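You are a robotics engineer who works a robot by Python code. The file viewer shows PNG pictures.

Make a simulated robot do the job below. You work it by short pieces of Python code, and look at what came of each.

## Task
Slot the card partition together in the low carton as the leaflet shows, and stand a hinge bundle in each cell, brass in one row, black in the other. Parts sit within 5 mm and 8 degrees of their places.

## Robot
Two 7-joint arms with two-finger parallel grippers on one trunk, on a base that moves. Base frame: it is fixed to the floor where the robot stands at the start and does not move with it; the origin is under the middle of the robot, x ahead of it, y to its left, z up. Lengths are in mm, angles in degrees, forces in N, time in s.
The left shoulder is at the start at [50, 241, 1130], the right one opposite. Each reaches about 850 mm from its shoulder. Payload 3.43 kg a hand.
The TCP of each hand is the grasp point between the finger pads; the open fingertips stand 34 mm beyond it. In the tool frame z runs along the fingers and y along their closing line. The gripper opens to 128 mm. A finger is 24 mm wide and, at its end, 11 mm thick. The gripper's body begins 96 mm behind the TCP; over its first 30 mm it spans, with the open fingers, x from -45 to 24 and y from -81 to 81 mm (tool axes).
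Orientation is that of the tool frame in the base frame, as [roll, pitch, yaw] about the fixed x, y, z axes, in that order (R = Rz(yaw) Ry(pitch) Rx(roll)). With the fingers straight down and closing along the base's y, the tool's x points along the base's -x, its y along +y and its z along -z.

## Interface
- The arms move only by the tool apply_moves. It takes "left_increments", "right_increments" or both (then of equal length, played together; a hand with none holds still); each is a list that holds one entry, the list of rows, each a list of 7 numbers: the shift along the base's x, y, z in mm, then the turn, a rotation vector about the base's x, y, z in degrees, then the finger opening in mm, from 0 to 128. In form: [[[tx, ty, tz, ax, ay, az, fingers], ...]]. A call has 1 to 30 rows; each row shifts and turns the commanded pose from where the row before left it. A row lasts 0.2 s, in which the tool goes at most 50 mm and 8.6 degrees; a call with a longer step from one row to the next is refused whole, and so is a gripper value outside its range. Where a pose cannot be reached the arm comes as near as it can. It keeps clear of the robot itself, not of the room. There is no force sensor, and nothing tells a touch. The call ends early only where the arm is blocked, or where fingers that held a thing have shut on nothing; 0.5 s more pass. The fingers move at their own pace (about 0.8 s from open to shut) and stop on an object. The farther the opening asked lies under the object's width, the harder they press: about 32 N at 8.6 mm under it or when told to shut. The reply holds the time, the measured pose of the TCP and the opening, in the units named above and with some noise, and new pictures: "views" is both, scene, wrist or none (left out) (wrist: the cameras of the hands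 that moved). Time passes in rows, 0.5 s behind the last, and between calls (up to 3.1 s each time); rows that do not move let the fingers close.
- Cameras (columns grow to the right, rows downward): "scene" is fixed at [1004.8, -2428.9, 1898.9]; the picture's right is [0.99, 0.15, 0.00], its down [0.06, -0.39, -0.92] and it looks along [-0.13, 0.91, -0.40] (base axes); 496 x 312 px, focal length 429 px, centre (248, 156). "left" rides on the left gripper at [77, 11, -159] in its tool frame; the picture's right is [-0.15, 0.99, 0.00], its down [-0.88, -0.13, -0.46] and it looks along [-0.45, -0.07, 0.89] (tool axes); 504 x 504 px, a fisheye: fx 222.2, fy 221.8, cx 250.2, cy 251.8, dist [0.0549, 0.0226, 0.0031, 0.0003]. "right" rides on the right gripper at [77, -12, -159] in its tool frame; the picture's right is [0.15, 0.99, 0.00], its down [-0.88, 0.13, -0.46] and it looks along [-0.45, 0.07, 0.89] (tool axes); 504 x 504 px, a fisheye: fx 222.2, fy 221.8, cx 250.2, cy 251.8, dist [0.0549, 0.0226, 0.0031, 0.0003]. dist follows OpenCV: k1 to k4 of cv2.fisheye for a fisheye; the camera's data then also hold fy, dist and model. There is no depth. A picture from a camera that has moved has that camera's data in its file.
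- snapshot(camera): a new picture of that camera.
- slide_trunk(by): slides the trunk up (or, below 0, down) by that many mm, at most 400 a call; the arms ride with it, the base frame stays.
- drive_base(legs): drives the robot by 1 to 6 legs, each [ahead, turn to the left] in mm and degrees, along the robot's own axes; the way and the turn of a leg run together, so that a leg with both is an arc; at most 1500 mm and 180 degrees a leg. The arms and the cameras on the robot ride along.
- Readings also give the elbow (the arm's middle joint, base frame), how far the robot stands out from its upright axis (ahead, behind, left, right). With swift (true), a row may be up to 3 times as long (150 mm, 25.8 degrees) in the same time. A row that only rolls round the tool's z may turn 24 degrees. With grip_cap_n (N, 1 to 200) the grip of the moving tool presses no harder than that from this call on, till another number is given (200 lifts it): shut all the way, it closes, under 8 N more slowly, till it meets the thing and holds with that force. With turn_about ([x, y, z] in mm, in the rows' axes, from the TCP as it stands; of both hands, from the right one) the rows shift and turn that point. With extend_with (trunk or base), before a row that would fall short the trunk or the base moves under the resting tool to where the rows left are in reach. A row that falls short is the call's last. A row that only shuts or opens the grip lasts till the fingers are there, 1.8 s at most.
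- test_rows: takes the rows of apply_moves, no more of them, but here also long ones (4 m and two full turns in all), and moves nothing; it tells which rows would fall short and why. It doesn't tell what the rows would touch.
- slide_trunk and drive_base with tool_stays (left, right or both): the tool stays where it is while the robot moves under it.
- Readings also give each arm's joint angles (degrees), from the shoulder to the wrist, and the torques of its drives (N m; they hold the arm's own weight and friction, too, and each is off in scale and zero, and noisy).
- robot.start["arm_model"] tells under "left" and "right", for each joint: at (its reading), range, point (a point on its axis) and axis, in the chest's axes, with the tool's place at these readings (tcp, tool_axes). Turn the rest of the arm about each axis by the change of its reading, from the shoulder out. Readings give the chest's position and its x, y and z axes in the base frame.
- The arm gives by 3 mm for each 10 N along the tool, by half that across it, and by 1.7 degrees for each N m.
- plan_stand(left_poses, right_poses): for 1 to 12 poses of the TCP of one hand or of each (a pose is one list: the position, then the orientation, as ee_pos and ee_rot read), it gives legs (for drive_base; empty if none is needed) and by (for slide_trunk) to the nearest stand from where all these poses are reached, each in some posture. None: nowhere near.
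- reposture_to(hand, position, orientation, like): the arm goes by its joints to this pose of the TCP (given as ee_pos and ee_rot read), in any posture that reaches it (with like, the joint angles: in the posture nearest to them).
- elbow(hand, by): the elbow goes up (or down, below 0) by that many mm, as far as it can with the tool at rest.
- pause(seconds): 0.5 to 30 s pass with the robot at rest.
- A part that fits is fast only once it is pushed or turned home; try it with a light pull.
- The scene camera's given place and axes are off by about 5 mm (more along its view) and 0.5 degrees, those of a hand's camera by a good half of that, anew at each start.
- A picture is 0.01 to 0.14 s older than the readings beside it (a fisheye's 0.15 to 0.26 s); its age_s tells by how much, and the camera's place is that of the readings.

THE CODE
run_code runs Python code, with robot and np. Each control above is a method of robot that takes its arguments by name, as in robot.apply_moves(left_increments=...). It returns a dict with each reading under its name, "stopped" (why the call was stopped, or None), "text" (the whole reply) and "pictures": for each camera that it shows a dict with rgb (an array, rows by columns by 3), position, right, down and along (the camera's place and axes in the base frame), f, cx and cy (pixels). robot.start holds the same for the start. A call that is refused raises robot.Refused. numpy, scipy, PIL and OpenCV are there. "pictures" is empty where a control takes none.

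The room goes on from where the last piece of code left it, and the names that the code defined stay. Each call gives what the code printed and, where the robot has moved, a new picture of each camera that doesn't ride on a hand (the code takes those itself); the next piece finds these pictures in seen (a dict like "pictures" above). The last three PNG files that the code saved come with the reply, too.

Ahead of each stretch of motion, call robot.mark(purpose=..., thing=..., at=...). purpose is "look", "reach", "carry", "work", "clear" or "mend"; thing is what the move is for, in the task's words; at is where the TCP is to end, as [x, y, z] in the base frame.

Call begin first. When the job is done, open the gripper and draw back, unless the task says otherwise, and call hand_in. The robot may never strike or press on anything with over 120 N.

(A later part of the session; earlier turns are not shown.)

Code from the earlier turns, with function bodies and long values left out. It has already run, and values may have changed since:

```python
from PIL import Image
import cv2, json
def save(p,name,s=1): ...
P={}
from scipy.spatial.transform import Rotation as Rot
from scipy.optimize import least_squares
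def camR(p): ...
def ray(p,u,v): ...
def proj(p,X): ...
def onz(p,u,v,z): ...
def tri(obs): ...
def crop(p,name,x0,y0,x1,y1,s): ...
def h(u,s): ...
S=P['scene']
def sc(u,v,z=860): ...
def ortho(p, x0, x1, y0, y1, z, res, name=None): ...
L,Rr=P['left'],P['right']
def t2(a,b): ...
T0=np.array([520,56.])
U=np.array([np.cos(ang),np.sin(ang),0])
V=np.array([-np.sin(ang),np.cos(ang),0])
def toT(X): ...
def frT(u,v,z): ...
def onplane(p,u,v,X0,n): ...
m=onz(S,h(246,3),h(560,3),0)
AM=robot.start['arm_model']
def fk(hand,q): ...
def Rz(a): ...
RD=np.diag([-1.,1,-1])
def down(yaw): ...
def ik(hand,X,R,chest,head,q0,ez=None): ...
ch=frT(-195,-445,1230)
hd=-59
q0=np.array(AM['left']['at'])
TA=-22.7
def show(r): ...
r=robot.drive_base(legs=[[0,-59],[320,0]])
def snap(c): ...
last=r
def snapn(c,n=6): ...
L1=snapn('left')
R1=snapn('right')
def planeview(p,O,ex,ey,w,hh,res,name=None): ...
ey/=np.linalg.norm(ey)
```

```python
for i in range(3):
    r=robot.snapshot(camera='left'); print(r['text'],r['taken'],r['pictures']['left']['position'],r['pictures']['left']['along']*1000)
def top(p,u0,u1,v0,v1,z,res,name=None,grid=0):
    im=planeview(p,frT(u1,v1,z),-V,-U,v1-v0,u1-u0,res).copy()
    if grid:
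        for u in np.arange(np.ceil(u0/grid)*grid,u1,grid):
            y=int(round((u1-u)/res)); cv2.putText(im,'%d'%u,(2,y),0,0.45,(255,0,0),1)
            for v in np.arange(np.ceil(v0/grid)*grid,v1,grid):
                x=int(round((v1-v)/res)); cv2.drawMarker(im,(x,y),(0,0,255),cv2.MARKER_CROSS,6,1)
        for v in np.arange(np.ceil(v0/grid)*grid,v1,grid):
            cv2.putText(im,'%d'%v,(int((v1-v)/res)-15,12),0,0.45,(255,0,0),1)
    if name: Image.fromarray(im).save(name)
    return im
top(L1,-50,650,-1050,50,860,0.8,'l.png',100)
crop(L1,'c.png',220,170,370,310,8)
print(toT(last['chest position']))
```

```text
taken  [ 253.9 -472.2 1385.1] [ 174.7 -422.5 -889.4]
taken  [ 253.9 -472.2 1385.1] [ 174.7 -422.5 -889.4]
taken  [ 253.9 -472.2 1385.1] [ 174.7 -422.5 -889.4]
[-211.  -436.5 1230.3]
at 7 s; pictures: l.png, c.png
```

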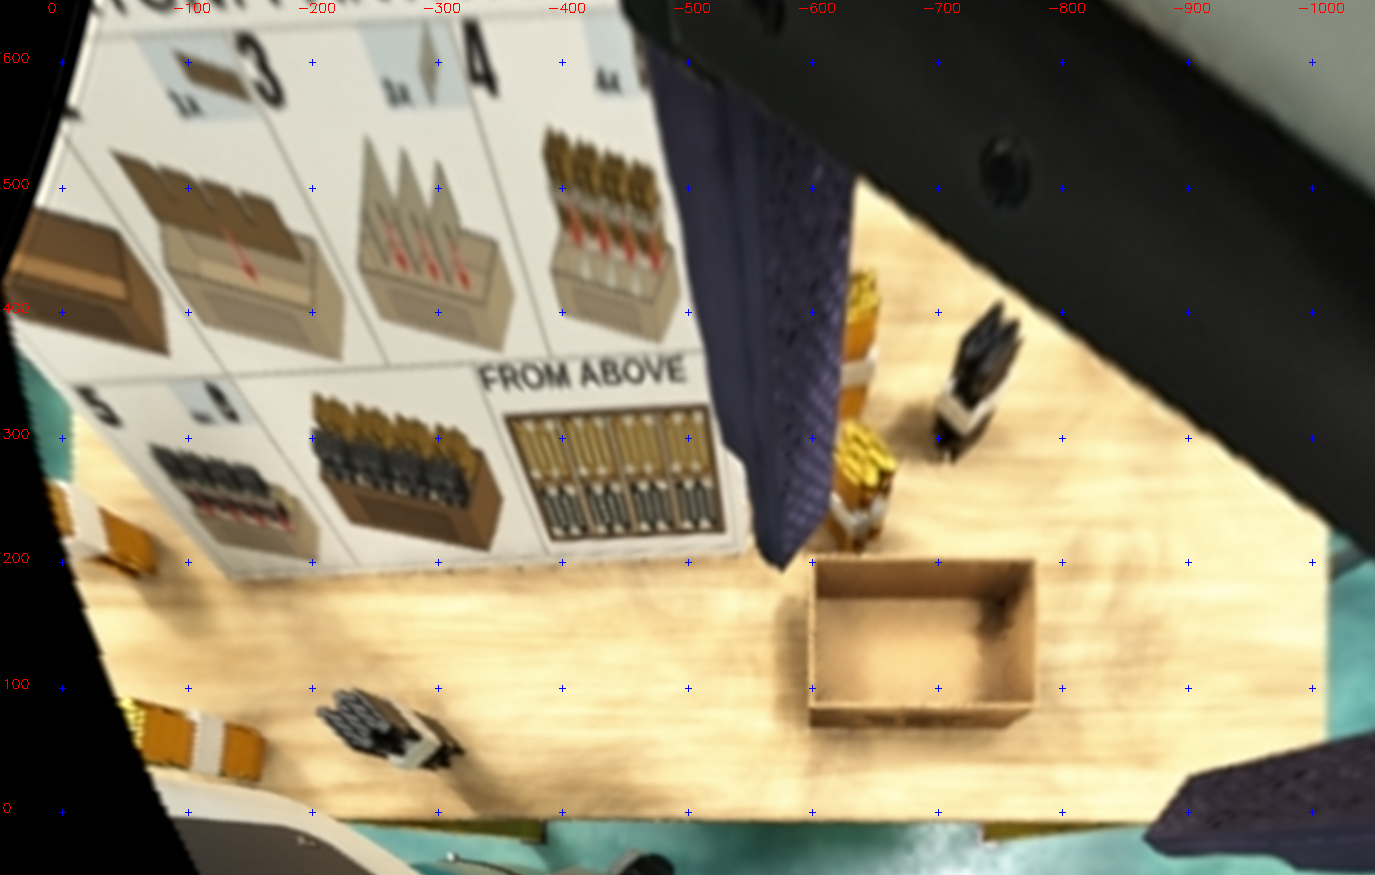

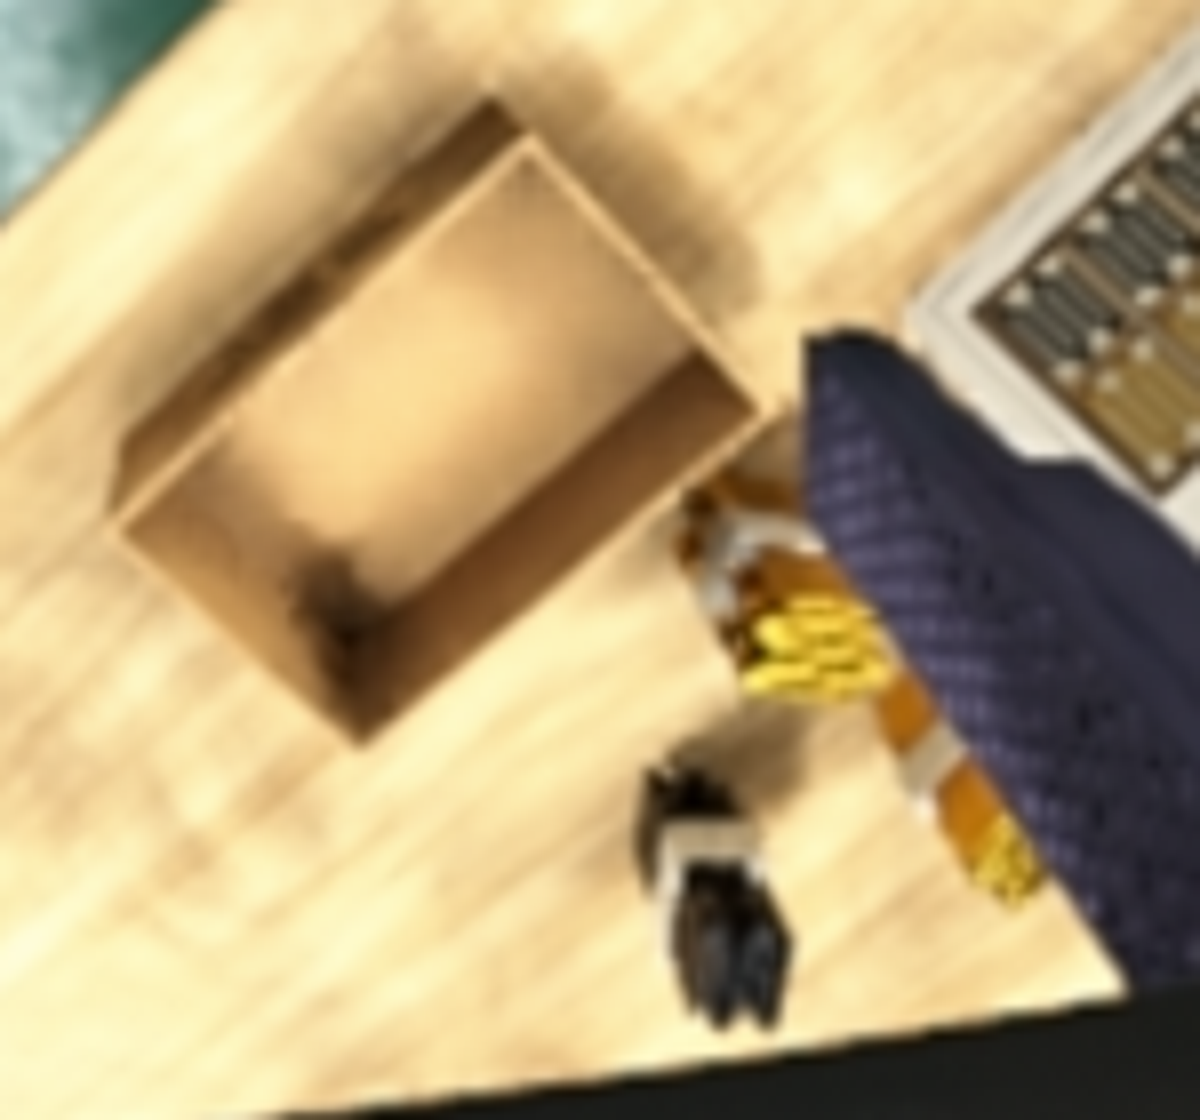

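```python
def rpyR(e): return Rot.from_euler('xyz',e,degrees=True).as_matrix()
def yawT(R): # table yaw of a down-pointing tool
    x=-R[:,0]; return np.degrees(np.arctan2(x[1],x[0]))-TA
cmd={hn:{'p':np.array(last[hn+'_ee_pos'],float),'R':rpyR(last[hn+'_ee_rot']),'g':128.} for hn in('left','right')}
LOG=[]
def plan(hand,wps,step=35,astep=7.5,blend=0,ease=True):
    # wps: list of (pos,R,g); returns dense rows
    c=cmd[hand]; ps=[c['p']]; Rs=[c['R']]; gs=[c['g']]
    for p,R,g in wps:
        ps.append(ps[-1] if p is None else np.array(p,float)); Rs.append(Rs[-1] if R is None else R); gs.append(gs[-1] if g is None else g)
    steps=step if hasattr(step,'__len__') else [step]*len(wps)
    rv=[Rot.from_matrix(Rs[i+1]@Rs[i].T).as_rotvec() for i in range(len(wps))]
    dur=[max(np.linalg.norm(ps[i+1]-ps[i])/steps[i],np.degrees(np.linalg.norm(rv[i]))/astep,1e-3) for i in range(len(wps))]
    T=np.concatenate([[0],np.cumsum(dur)]); tot=T[-1]
    n=int(np.ceil(tot+(1 if ease and tot>1.5 else 0)-1e-6)); n=max(n,1)
    w=np.ones(n)
    if ease and tot>1.5: w[0]=w[-1]=.5
    ts=np.concatenate([[0],np.cumsum(w)])/w.sum()*tot
    def lin(t): return np.array([np.interp(t,T,[p[k] for p in ps]) for k in range(3)])
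    out=[]
    for t in ts:
        i=min(np.searchsorted(T,t,side='right')-1,len(wps)-1); f=(t-T[i])/dur[i]
        b=min(blend,t,tot-t)
        p=np.mean([lin(t+x) for x in np.linspace(-b,b,9)],0) if b>0 else lin(t)
        out.append((p,Rot.from_rotvec(rv[i]*f).as_matrix()@Rs[i],np.interp(t,T,gs)))
    rows=[[*map(float,b[0]-a[0]),*map(float,np.degrees(Rot.from_matrix(b[1]@a[1].T).as_rotvec())),float(b[2])] for a,b in zip(out[:-1],out[1:])]
    return rows
def report(hand,r):
    c=cmd[hand]; p=np.array(r[hand+'_ee_pos']); R=rpyR(r[hand+'_ee_rot'])
    d=Rz(-TA)@(p-c['p']); a=Rz(-TA)@np.degrees(Rot.from_matrix(R@c['R'].T).as_rotvec())
    print(hand,'t',r['time'],'stop',r['stopped'],'T',toT(p),'yaw %.1f'%yawT(R),'err',d,np.round(a,2).tolist(),'g',r[hand+'_gripper_width'],'elbow',toT(r[hand+'_elbow']))
    print('   q',r[hand+'_joint angles'],'tq',r[hand+'_joint torques'])
def run(hand,rows,**kw):
    global last
    for k in range(0,len(rows),30):
        rr=rows[k:k+30]
        r=robot.apply_moves(**{hand+'_increments':[rr]},**kw); last=r
        c=cmd[hand]
        for x in rr:
            c['p']=c['p']+np.array(x[:3]); c['R']=Rot.from_rotvec(np.radians(x[3:6])).as_matrix()@c['R']; c['g']=x[6]
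        LOG.append((hand,dict(c),{k:v for k,v in r.items() if k!='pictures'}))
        report(hand,r)
        if r['stopped']: print(r['text']); raise RuntimeError('stopped')
    return r
def go(hand,wps,cap=None,**kw):
    return run(hand,plan(hand,wps,**kw),**({'grip_cap_n':cap} if cap else {}))
def W(u,v,z,yaw=None,g=None): return (frT(u,v,z),None if yaw is None else down(TA+yaw),g)
def test(hand,rows):
    r=robot.test_rows(**{hand+'_increments':[rows]}); print(r['text']); return r
PICS={}
def shot(name,hand='left',n=5,s=2):
    p=snapn(hand,n); p['cmd']=dict(cmd[hand]); p['rd']={k:v for k,v in last.items() if k!='pictures'}; PICS[name]=p
    if s: save(p,name+'.png',s)
    return p
shot('L1',s=0); shot('R1','right',s=0)
rows=plan('left',[W(230,-570,1225,40,80),W(450,-350,1225,115,32),W(490,-110,1200,180,32)],astep=8.3,blend=3)
print(len(rows)); test('left',rows)
```

```text
28
every row is in reach
at 7 s; pictures: scene
```

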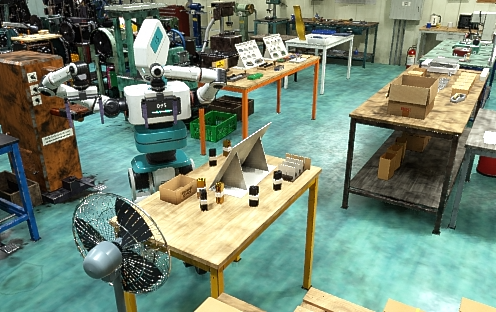

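```python
robot.mark(purpose='reach',thing='long card strip in the rack',at=frT(490,-50,945).round().tolist())
run('left',rows[:10]); shot('L2')
run('left',rows[10:19]); shot('L3');
```

```text
left t 9.2 stop None T [ 231.2 -555.5 1225.4] yaw 39.6 err [1.4 1.6 0.3] [0.0, 0.0, -0.14] g 80.0 elbow [ 242.7 -267.  1386. ]
   q [126.6, 36.1, -96.7, 93.6, -59.3, 103.0, -44.6] tq [10.04, -1.59, 6.31, -2.12, -0.14, 0.02, 0.12]
left t 11.7 stop None T [ 430.9 -354.5 1225.6] yaw 111.7 err [2.9 0.5 2.7] [-0.35, 0.07, -0.17] g 34.0 elbow [ 236.7 -153.  1346.7]
   q [132.0, 57.8, -110.5, 71.9, -73.8, 111.3, -18.4] tq [9.67, -6.47, 6.2, -0.68, -0.21, -0.07, 0.19]
at 12 s; pictures: scene, L2.png, L3.png
```

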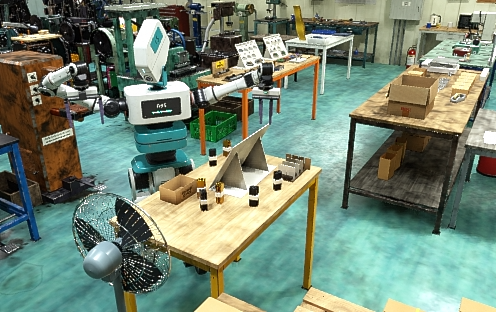

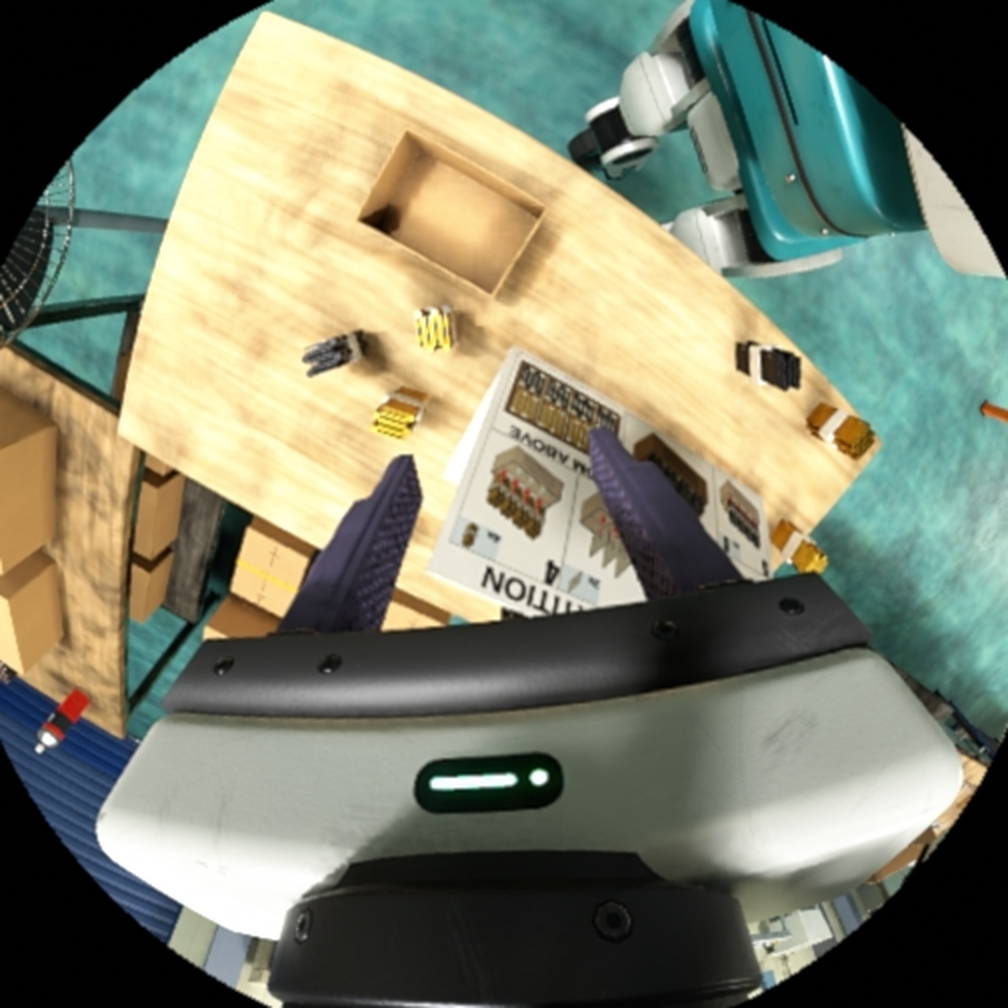

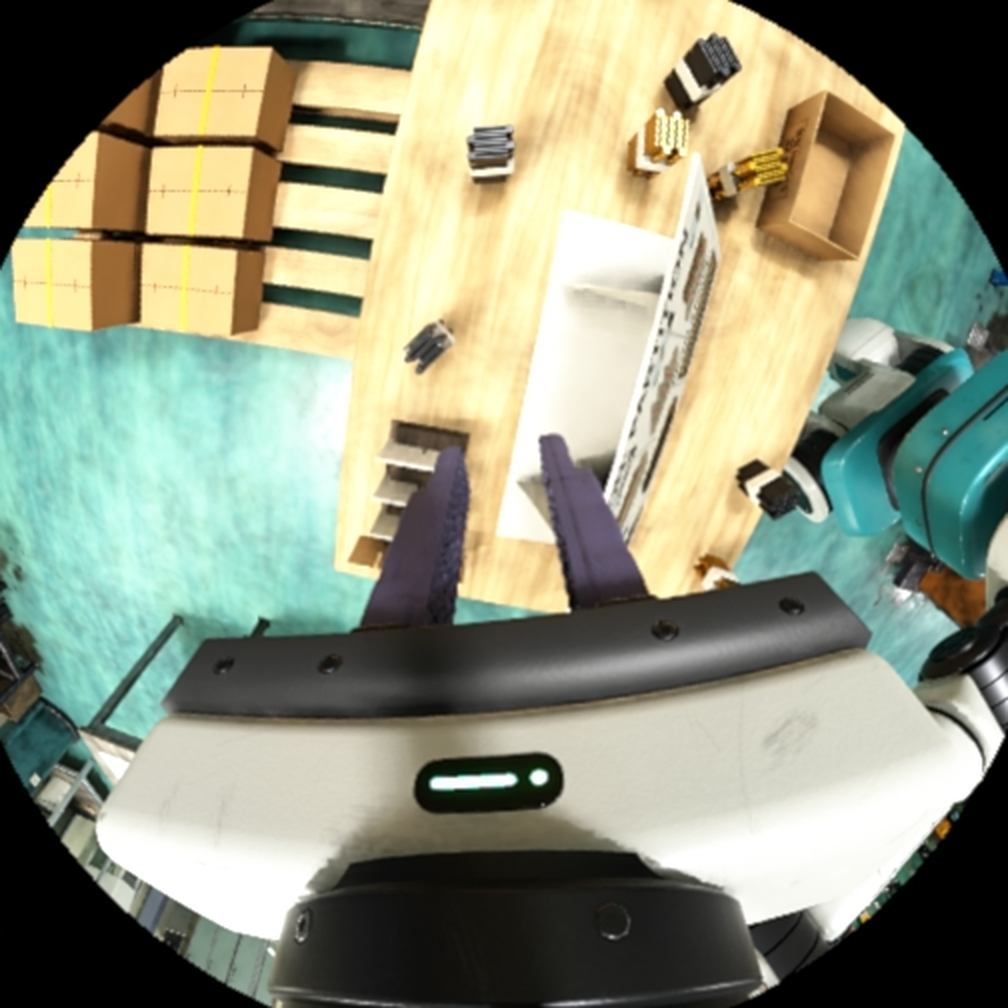

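```python
go('left',[W(490,-130,1140,180,32)],astep=8.3); shot('L4')
top(PICS['L4'],150,650,-450,50,925,0.45,'t.png',50);
```

```text
left t 14.0 stop None T [ 492.1 -129.3 1140. ] yaw 179.8 err [2.1 0.7 0. ] [-0.3, 0.0, -0.2] g 34.0 elbow [ 207.7  -78.8 1286. ]
   q [134.0, 76.0, -118.3, 55.9, -89.8, 107.6, 13.8] tq [6.94, -9.14, 5.78, 0.82, -0.2, -0.1, 0.19]
at 14 s; pictures: scene, L4.png, t.png
```

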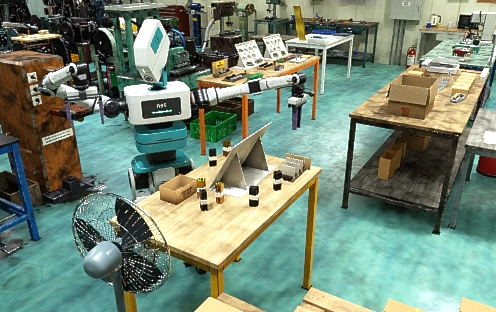

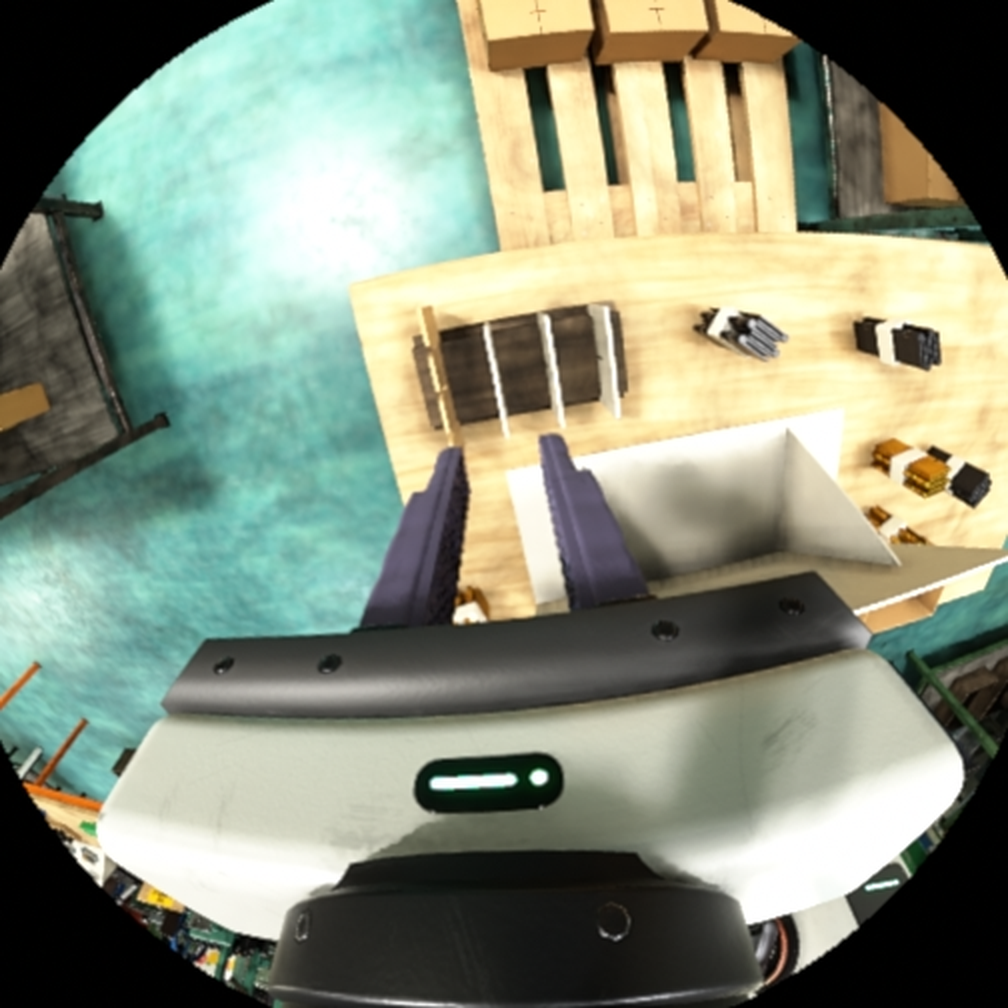

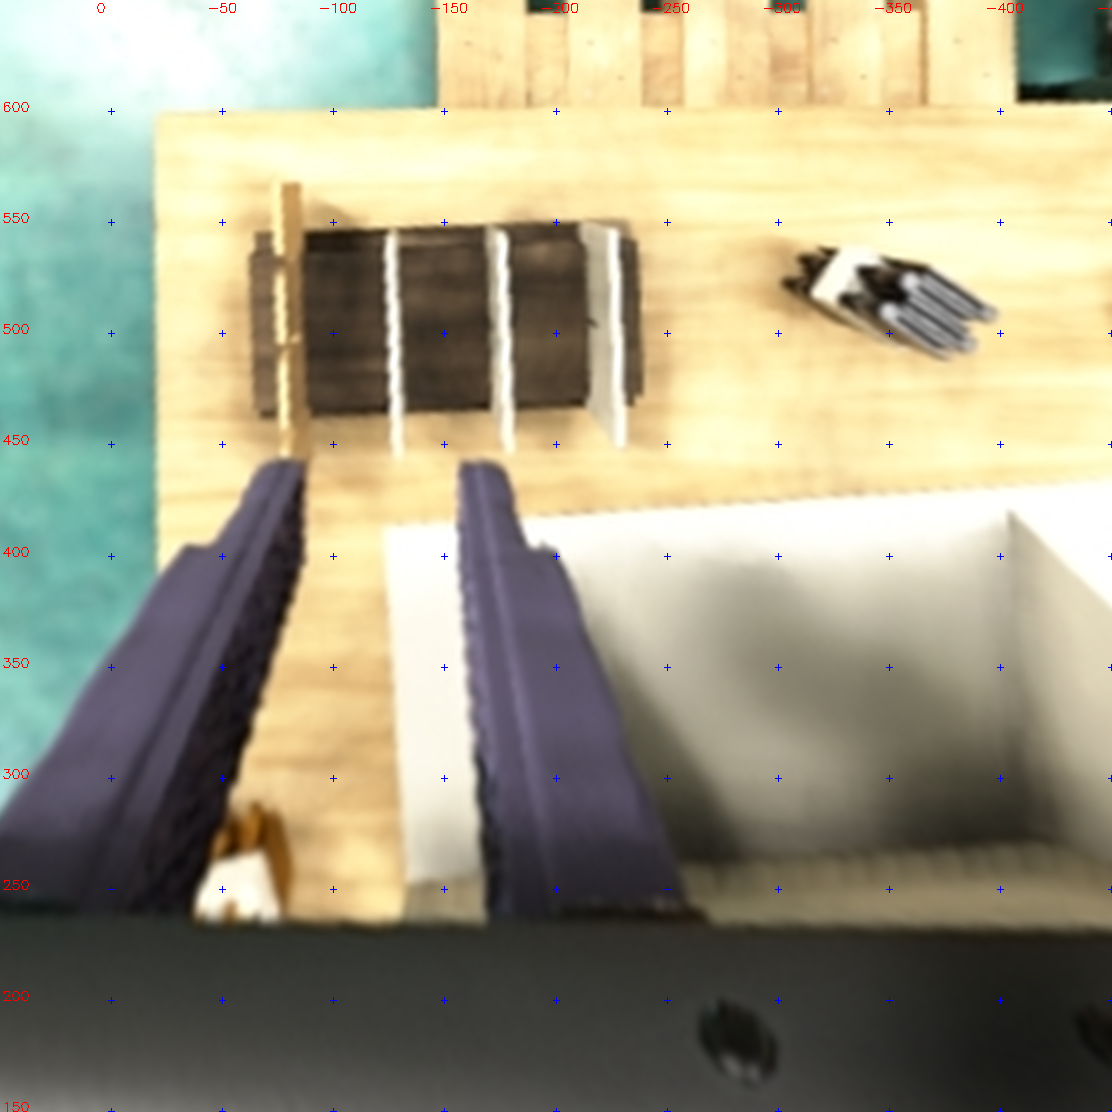

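```python
np.set_printoptions(precision=2,suppress=True,linewidth=150)
for k in ['L1','L2','L3','L4']:
    p=PICS[k]; c=p['cmd']; rd=p['rd']
    Re=rpyR(rd['left_ee_rot']); pe=np.array(rd['left_ee_pos'])
    print(k,'cam in cmd',c['R'].T@(p['position']-c['p']),'cam in ee',Re.T@(p['position']-pe), Rot.from_matrix(c['R'].T@camR(p).T).as_euler('zyx',degrees=True),Rot.from_matrix(Re.T@camR(p).T).as_euler('zyx',degrees=True), rd['chest position'],rd['robot x, y, heading'])
    x,R_,_=fk('left',np.array(rd['left_joint angles'])); C=np.array(rd['chest axes']).T
    print('    fk',C@x+rd['chest position']-c['p'], 'ee',pe-c['p'])
ims=[top(PICS[k],-50,650,-1050,50,860,1.5,None,100) for k in ['L1','L2','L3','L4']]
Image.fromarray(np.vstack([np.hstack(ims[:2]),np.hstack(ims[2:])])).save('t.png')
```

```text
L1 cam in cmd [  76.04   13.58 -159.46] cam in ee [  76.04   13.58 -159.46] [ 99.45 -26.79   4.21] [ 99.45 -26.79   4.21] [156.9, -265.3, 1230.3] [157.1, -268.9, -59.1]
    fk [-0.4   0.6   1.29] ee [0. 0. 0.]
L2 cam in cmd [  74.4    10.7  -160.03] cam in ee [  76.54   10.19 -159.7 ] [ 99.5  -26.74   4.24] [ 99.34 -26.75   4.17] [158.0, -267.8, 1230.0] [159.3, -268.6, -59.2]
    fk [ 1.89 -0.35  0.64] ee [1.93 0.92 0.33]
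L3 cam in cmd [  77.18    8.56 -161.73] cam in ee [  77.44   11.72 -158.56] [ 99.55 -26.49   4.16] [ 99.38 -26.8    4.28] [158.0, -267.7, 1229.5] [159.3, -268.6, -59.2]
    fk [ 2.37 -0.59  1.99] ee [ 2.82 -0.65  2.73]
L4 cam in cmd [  80.09   10.26 -159.8 ] cam in ee [  78.01   11.52 -159.74] [ 99.72 -26.86   4.08] [ 99.49 -26.88   4.28] [158.8, -266.5, 1229.0] [159.4, -268.6, -59.2]
    fk [2.62 0.74 1.02] ee [ 2.22 -0.18  0.  ]
at 14 s; pictures: t.png
```

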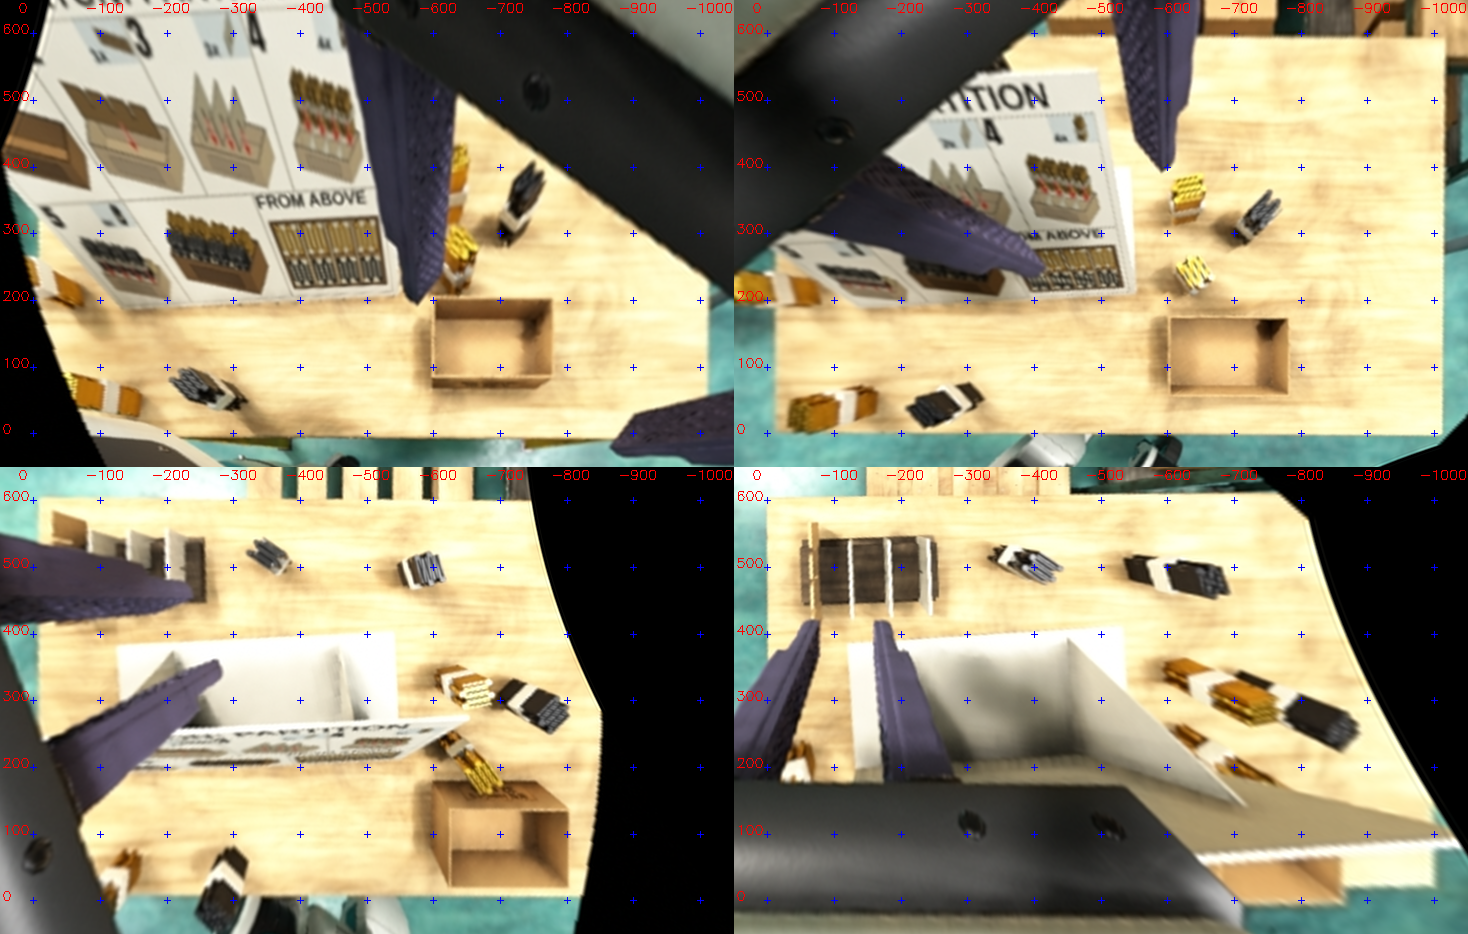

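```python
rows=plan('left',[W(493,-78,1015,182,32)],step=30); test('left',rows+[[0,0,-75,0,0,0,32]])
run('left',rows); shot('L5')
top(PICS['L5'],390,620,-270,0,930,0.22,'t.png',25);
```

```text
every row is in reach
left t 15.6 stop None T [ 495.49  -77.49 1015.  ] yaw 181.8 err [2.49 0.51 0.  ] [-0.0, 0.1, -0.2] g 34.0 elbow [ 195.77  -58.59 1245.3 ]
   q [120.2, 83.9, -121.1, 56.2, -87.0, 91.0, 9.7] tq [5.92, -7.25, 6.33, 0.27, -0.19, -0.07, 0.17]
at 16 s; pictures: scene, L5.png, t.png
```

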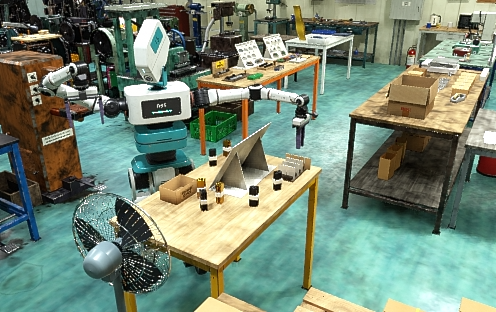

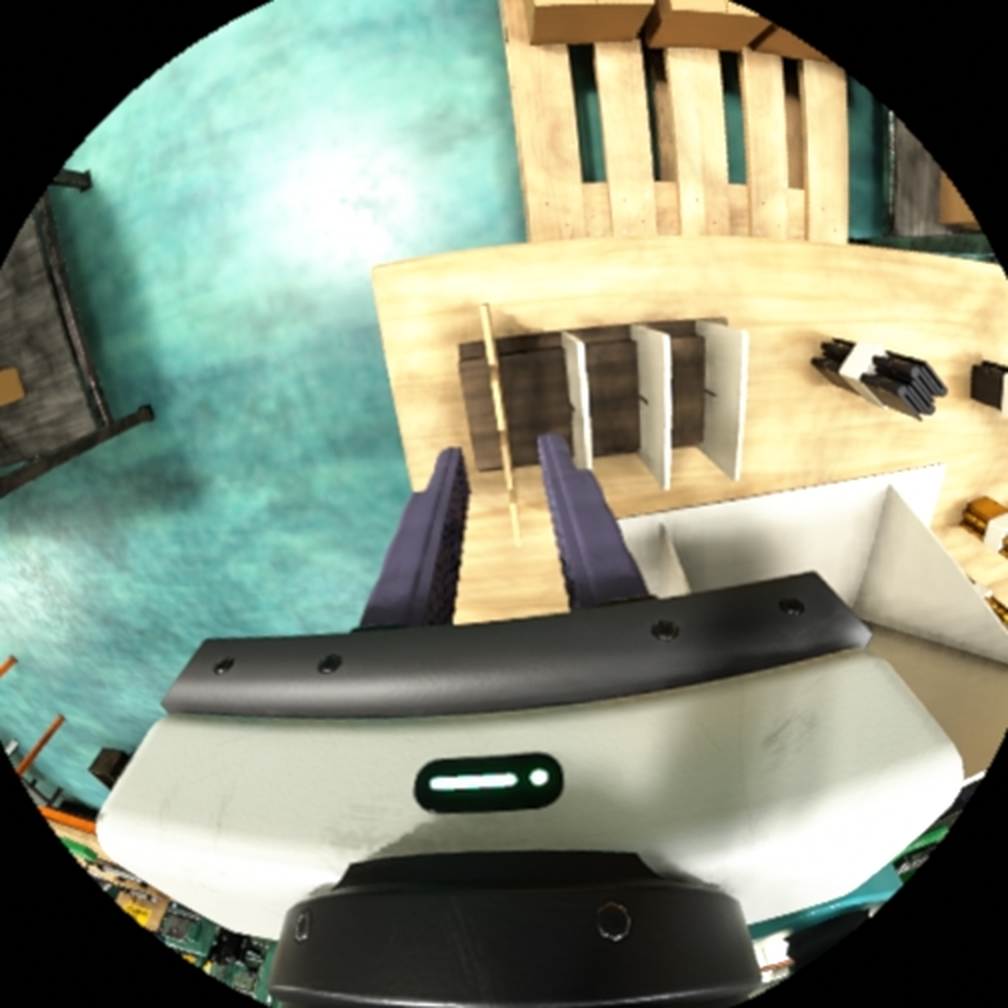

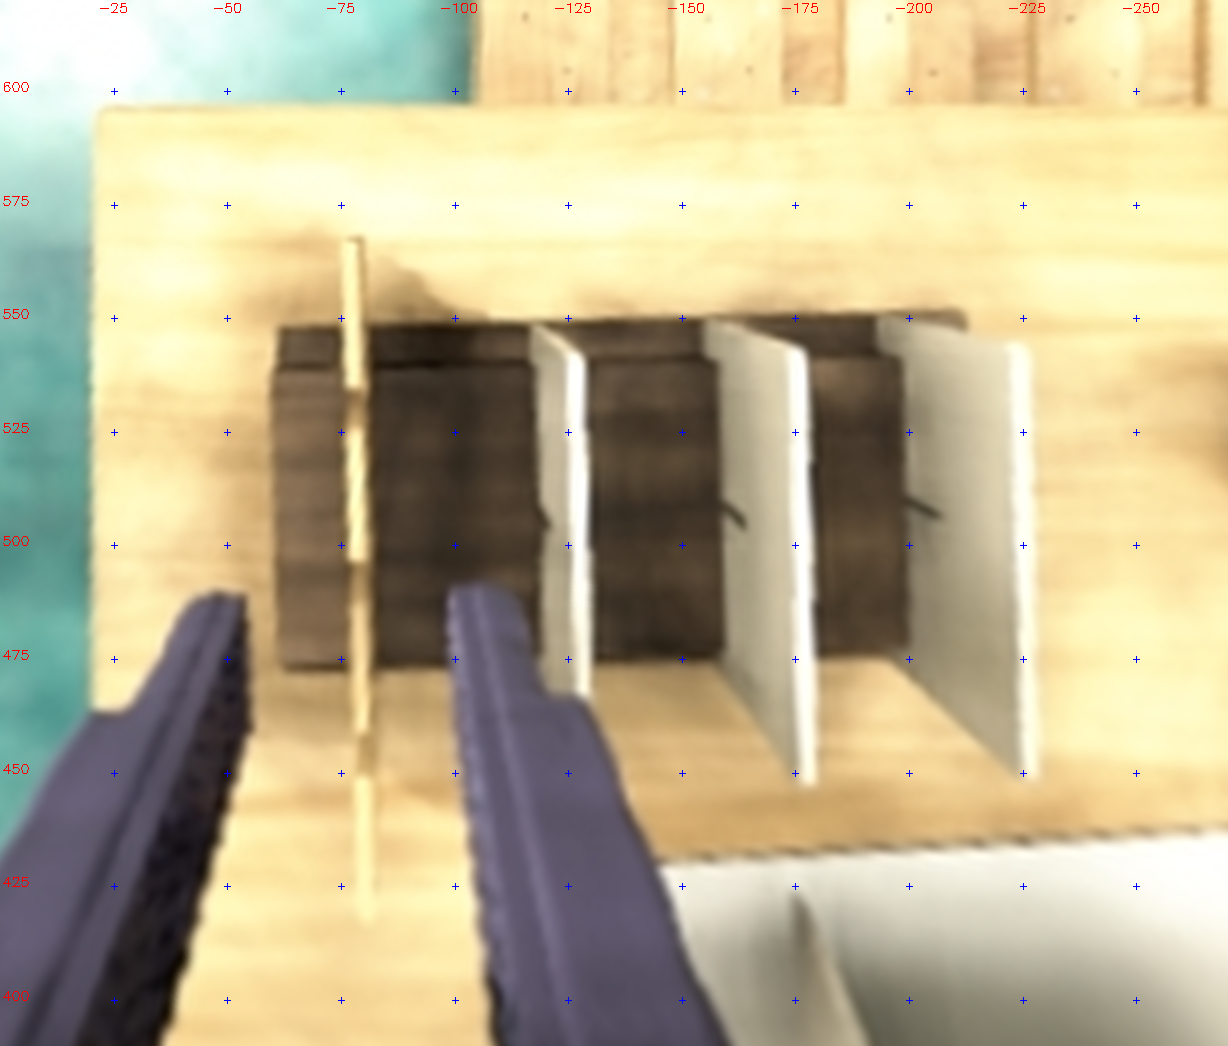

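```python
from scipy.ndimage import map_coordinates, gaussian_filter1d
RT=Rz(TA); OT=np.array([*T0,0])
for k,hn in(('L0','left'),('R0','right')):
    p=dict(P[hn]); p['hand']=hn; p['rd']=robot.start; p['cmd']={'g':128.}; PICS[k]=p
NOM={}
for hn,ks in(('left',['L0','L1','L2','L3','L4','L5']),('right',['R0','R1'])):
    Rm=Rot.from_matrix([rpyR(PICS[k]['rd'][hn+'_ee_rot']).T@camR(PICS[k]).T for k in ks]).mean().as_matrix()
    NOM[hn]=(np.array([77,11.3 if hn=='left' else -11.7,-159.]),Rm)
def toolpose(p):
    hn=p['hand']; tm,Rm=NOM[hn]
    R1_=Rot.from_matrix(camR(p).T@Rm.T); R2_=Rot.from_matrix(rpyR(p['rd'][hn+'_ee_rot']))
    R=Rot.concatenate([R1_,R2_]).mean().as_matrix()
    x=.5*(p['position']-R@tm)+.5*np.array(p['rd'][hn+'_ee_pos'])
    return RT.T@(x-OT),RT.T@R
MOUNT={'left':np.zeros(6),'right':np.zeros(6)}
def rv(a): return Rot.from_rotvec(np.radians(a)).as_matrix()
def mkcam(p,x,R,m):
    tm,Rm=NOM[p['hand']]; Rc=R@rv(m[3:6])@Rm; q=dict(p)
    q['position']=x+R@(tm+m[:3]); q['right'],q['down'],q['along']=Rc.T; q['x']=x;q['R']=R
    return q
def camT(k,m=None,d=None):
    p=PICS[k]
    if 'tp' not in p: p['tp']=toolpose(p)
    x,R=p['tp']; m=MOUNT[p['hand']] if m is None else m; d=p.get('d',np.zeros(6)) if d is None else d
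    return mkcam(p,x+d[:3],rv(d[3:])@R,m)
def camTool(k,m=None):
    p=PICS[k]; return mkcam(p,np.zeros(3),np.eye(3),MOUNT[p['hand']] if m is None else m)
OBS={'tNR':{'L2':(265,12),'R1':(492,540)},'tFR':{'L2':(120,433)},'tNL':{'L2':(881,443)},'tFL':{'L3':(335,570),'L4':(351,285),'L5':(372,267)},
'cNL':{'L1':(572,375),'L2':(545,207),'L3':(854,257)},'cFL':{'L1':(632,443),'L2':(494,298),'L3':(758,228)},'cFR':{'L1':(530,527),'L2':(358,218),'L3':(826,92)},'cNR':{'L1':(467,472),'L2':(406,130),'L3':(897,133)},
'bFR':{'L2':(444,482),'L3':(565,211),'L4':(843,409),'L5':(946,463)},'bFL':{'L3':(496,537),'L4':(507,470)},'lTR':{'L2':(427,570),'L3':(697,153)},
'g3F':{'L3':(378,457),'L4':(607,307),'L5':(745,331)},'g2F':{'L3':(374,495),'L4':(547,315),'L5':(666,334)},'g1F':{'L3':(370,531),'L4':(486,323),'L5':(580,342)}}
def tiles(items,name,r=10,s=9,cols=8):
    ts=[]
    for lab,k,uv,ex in items:
        im=PICS[k]['rgb']; g=np.arange(-r,r,1/s,dtype=np.float32)
        X,Y=np.meshgrid(g+np.float32(uv[0]),g+np.float32(uv[1])); t=cv2.remap(im,X,Y,cv2.INTER_CUBIC)
        cv2.circle(t,(r*s,r*s),2,(255,0,0),-1)
        for e in ex: cv2.circle(t,(int(round((e[0]-uv[0]+r)*s)),int(round((e[1]-uv[1]+r)*s))),2,(0,0,255),-1)
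        cv2.putText(t,lab,(2,12),0,.45,(0,0,255),1); t[-1]=0;t[:,-1]=0; ts.append(t)
    while len(ts)%cols: ts.append(ts[0]*0)
    Image.fromarray(np.vstack([np.hstack(ts[i:i+cols]) for i in range(0,len(ts),cols)])).save(name)
items=[]
for n,o in OBS.items():
    if len(o)>1:
        X,e=tri([(camT(k),h(a,2),h(b,2)) for k,(a,b) in o.items()]); print(n,X,np.round(e,1).tolist())
    for k,(a,b) in o.items(): items.append((n+' '+k,k,(h(a,2),h(b,2)),[]))
tiles(items,'t.png')
it=[]
for k in['L1','L2','L4']:
    g=PICS[k]['rd']['left_gripper_width']
    for s_ in(-1,1):
        c=camTool(k); it.append((k,k,proj(c,[0,s_*g/2,34]),[proj(c,[x,s_*(g/2+y),34]) for x in(-12,12) for y in(0,11)]))
tiles(it,'f.png',25,9,3)
```

```text
tNR [   -5.37 -1016.85   845.47] [[0.4, 0.0], [-0.2, 0.3]]
tFL [603.81  -0.84 853.38] [[0.4, 0.3], [0.3, -0.3], [-0.1, -0.6]]
cNL [  71.26 -601.37  916.75] [[-1.1, 0.7], [0.5, 1.1], [0.3, 0.4]]
cFL [ 184.04 -596.52  885.34] [[-0.9, -3.3], [-1.4, 4.1], [2.3, -2.0]]
cFR [ 171.44 -756.22  922.5 ] [[-0.6, -0.1], [0.0, 1.1], [0.4, 0.0]]
cNR [  70.74 -757.37  924.82] [[0.0, 0.8], [0.3, -0.7], [-0.5, 0.5]]
bFR [ 404.8  -537.07  853.25] [[0.2, -1.3], [-2.2, 0.6], [-0.1, 1.3], [1.3, -0.5]]
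bFL [ 382.81 -120.44  856.81] [[-0.6, -0.6], [-0.3, 1.0]]
lTR [ 359.08 -543.43 1115.72] [[-0.3, 0.0], [0.1, 0.4]]
g3F [ 543.87 -228.23  921.44] [[-0.3, 0.0], [0.5, 1.1], [-0.5, -1.1]]
g2F [ 543.17 -178.04  919.58] [[-0.1, 0.1], [0.7, 0.8], [-0.7, -1.0]]
g1F [ 542.91 -127.28  920.24] [[-0.0, 0.2], [0.8, 1.3], [-0.7, -2.1]]
at 16 s; pictures: t.png, f.png
```

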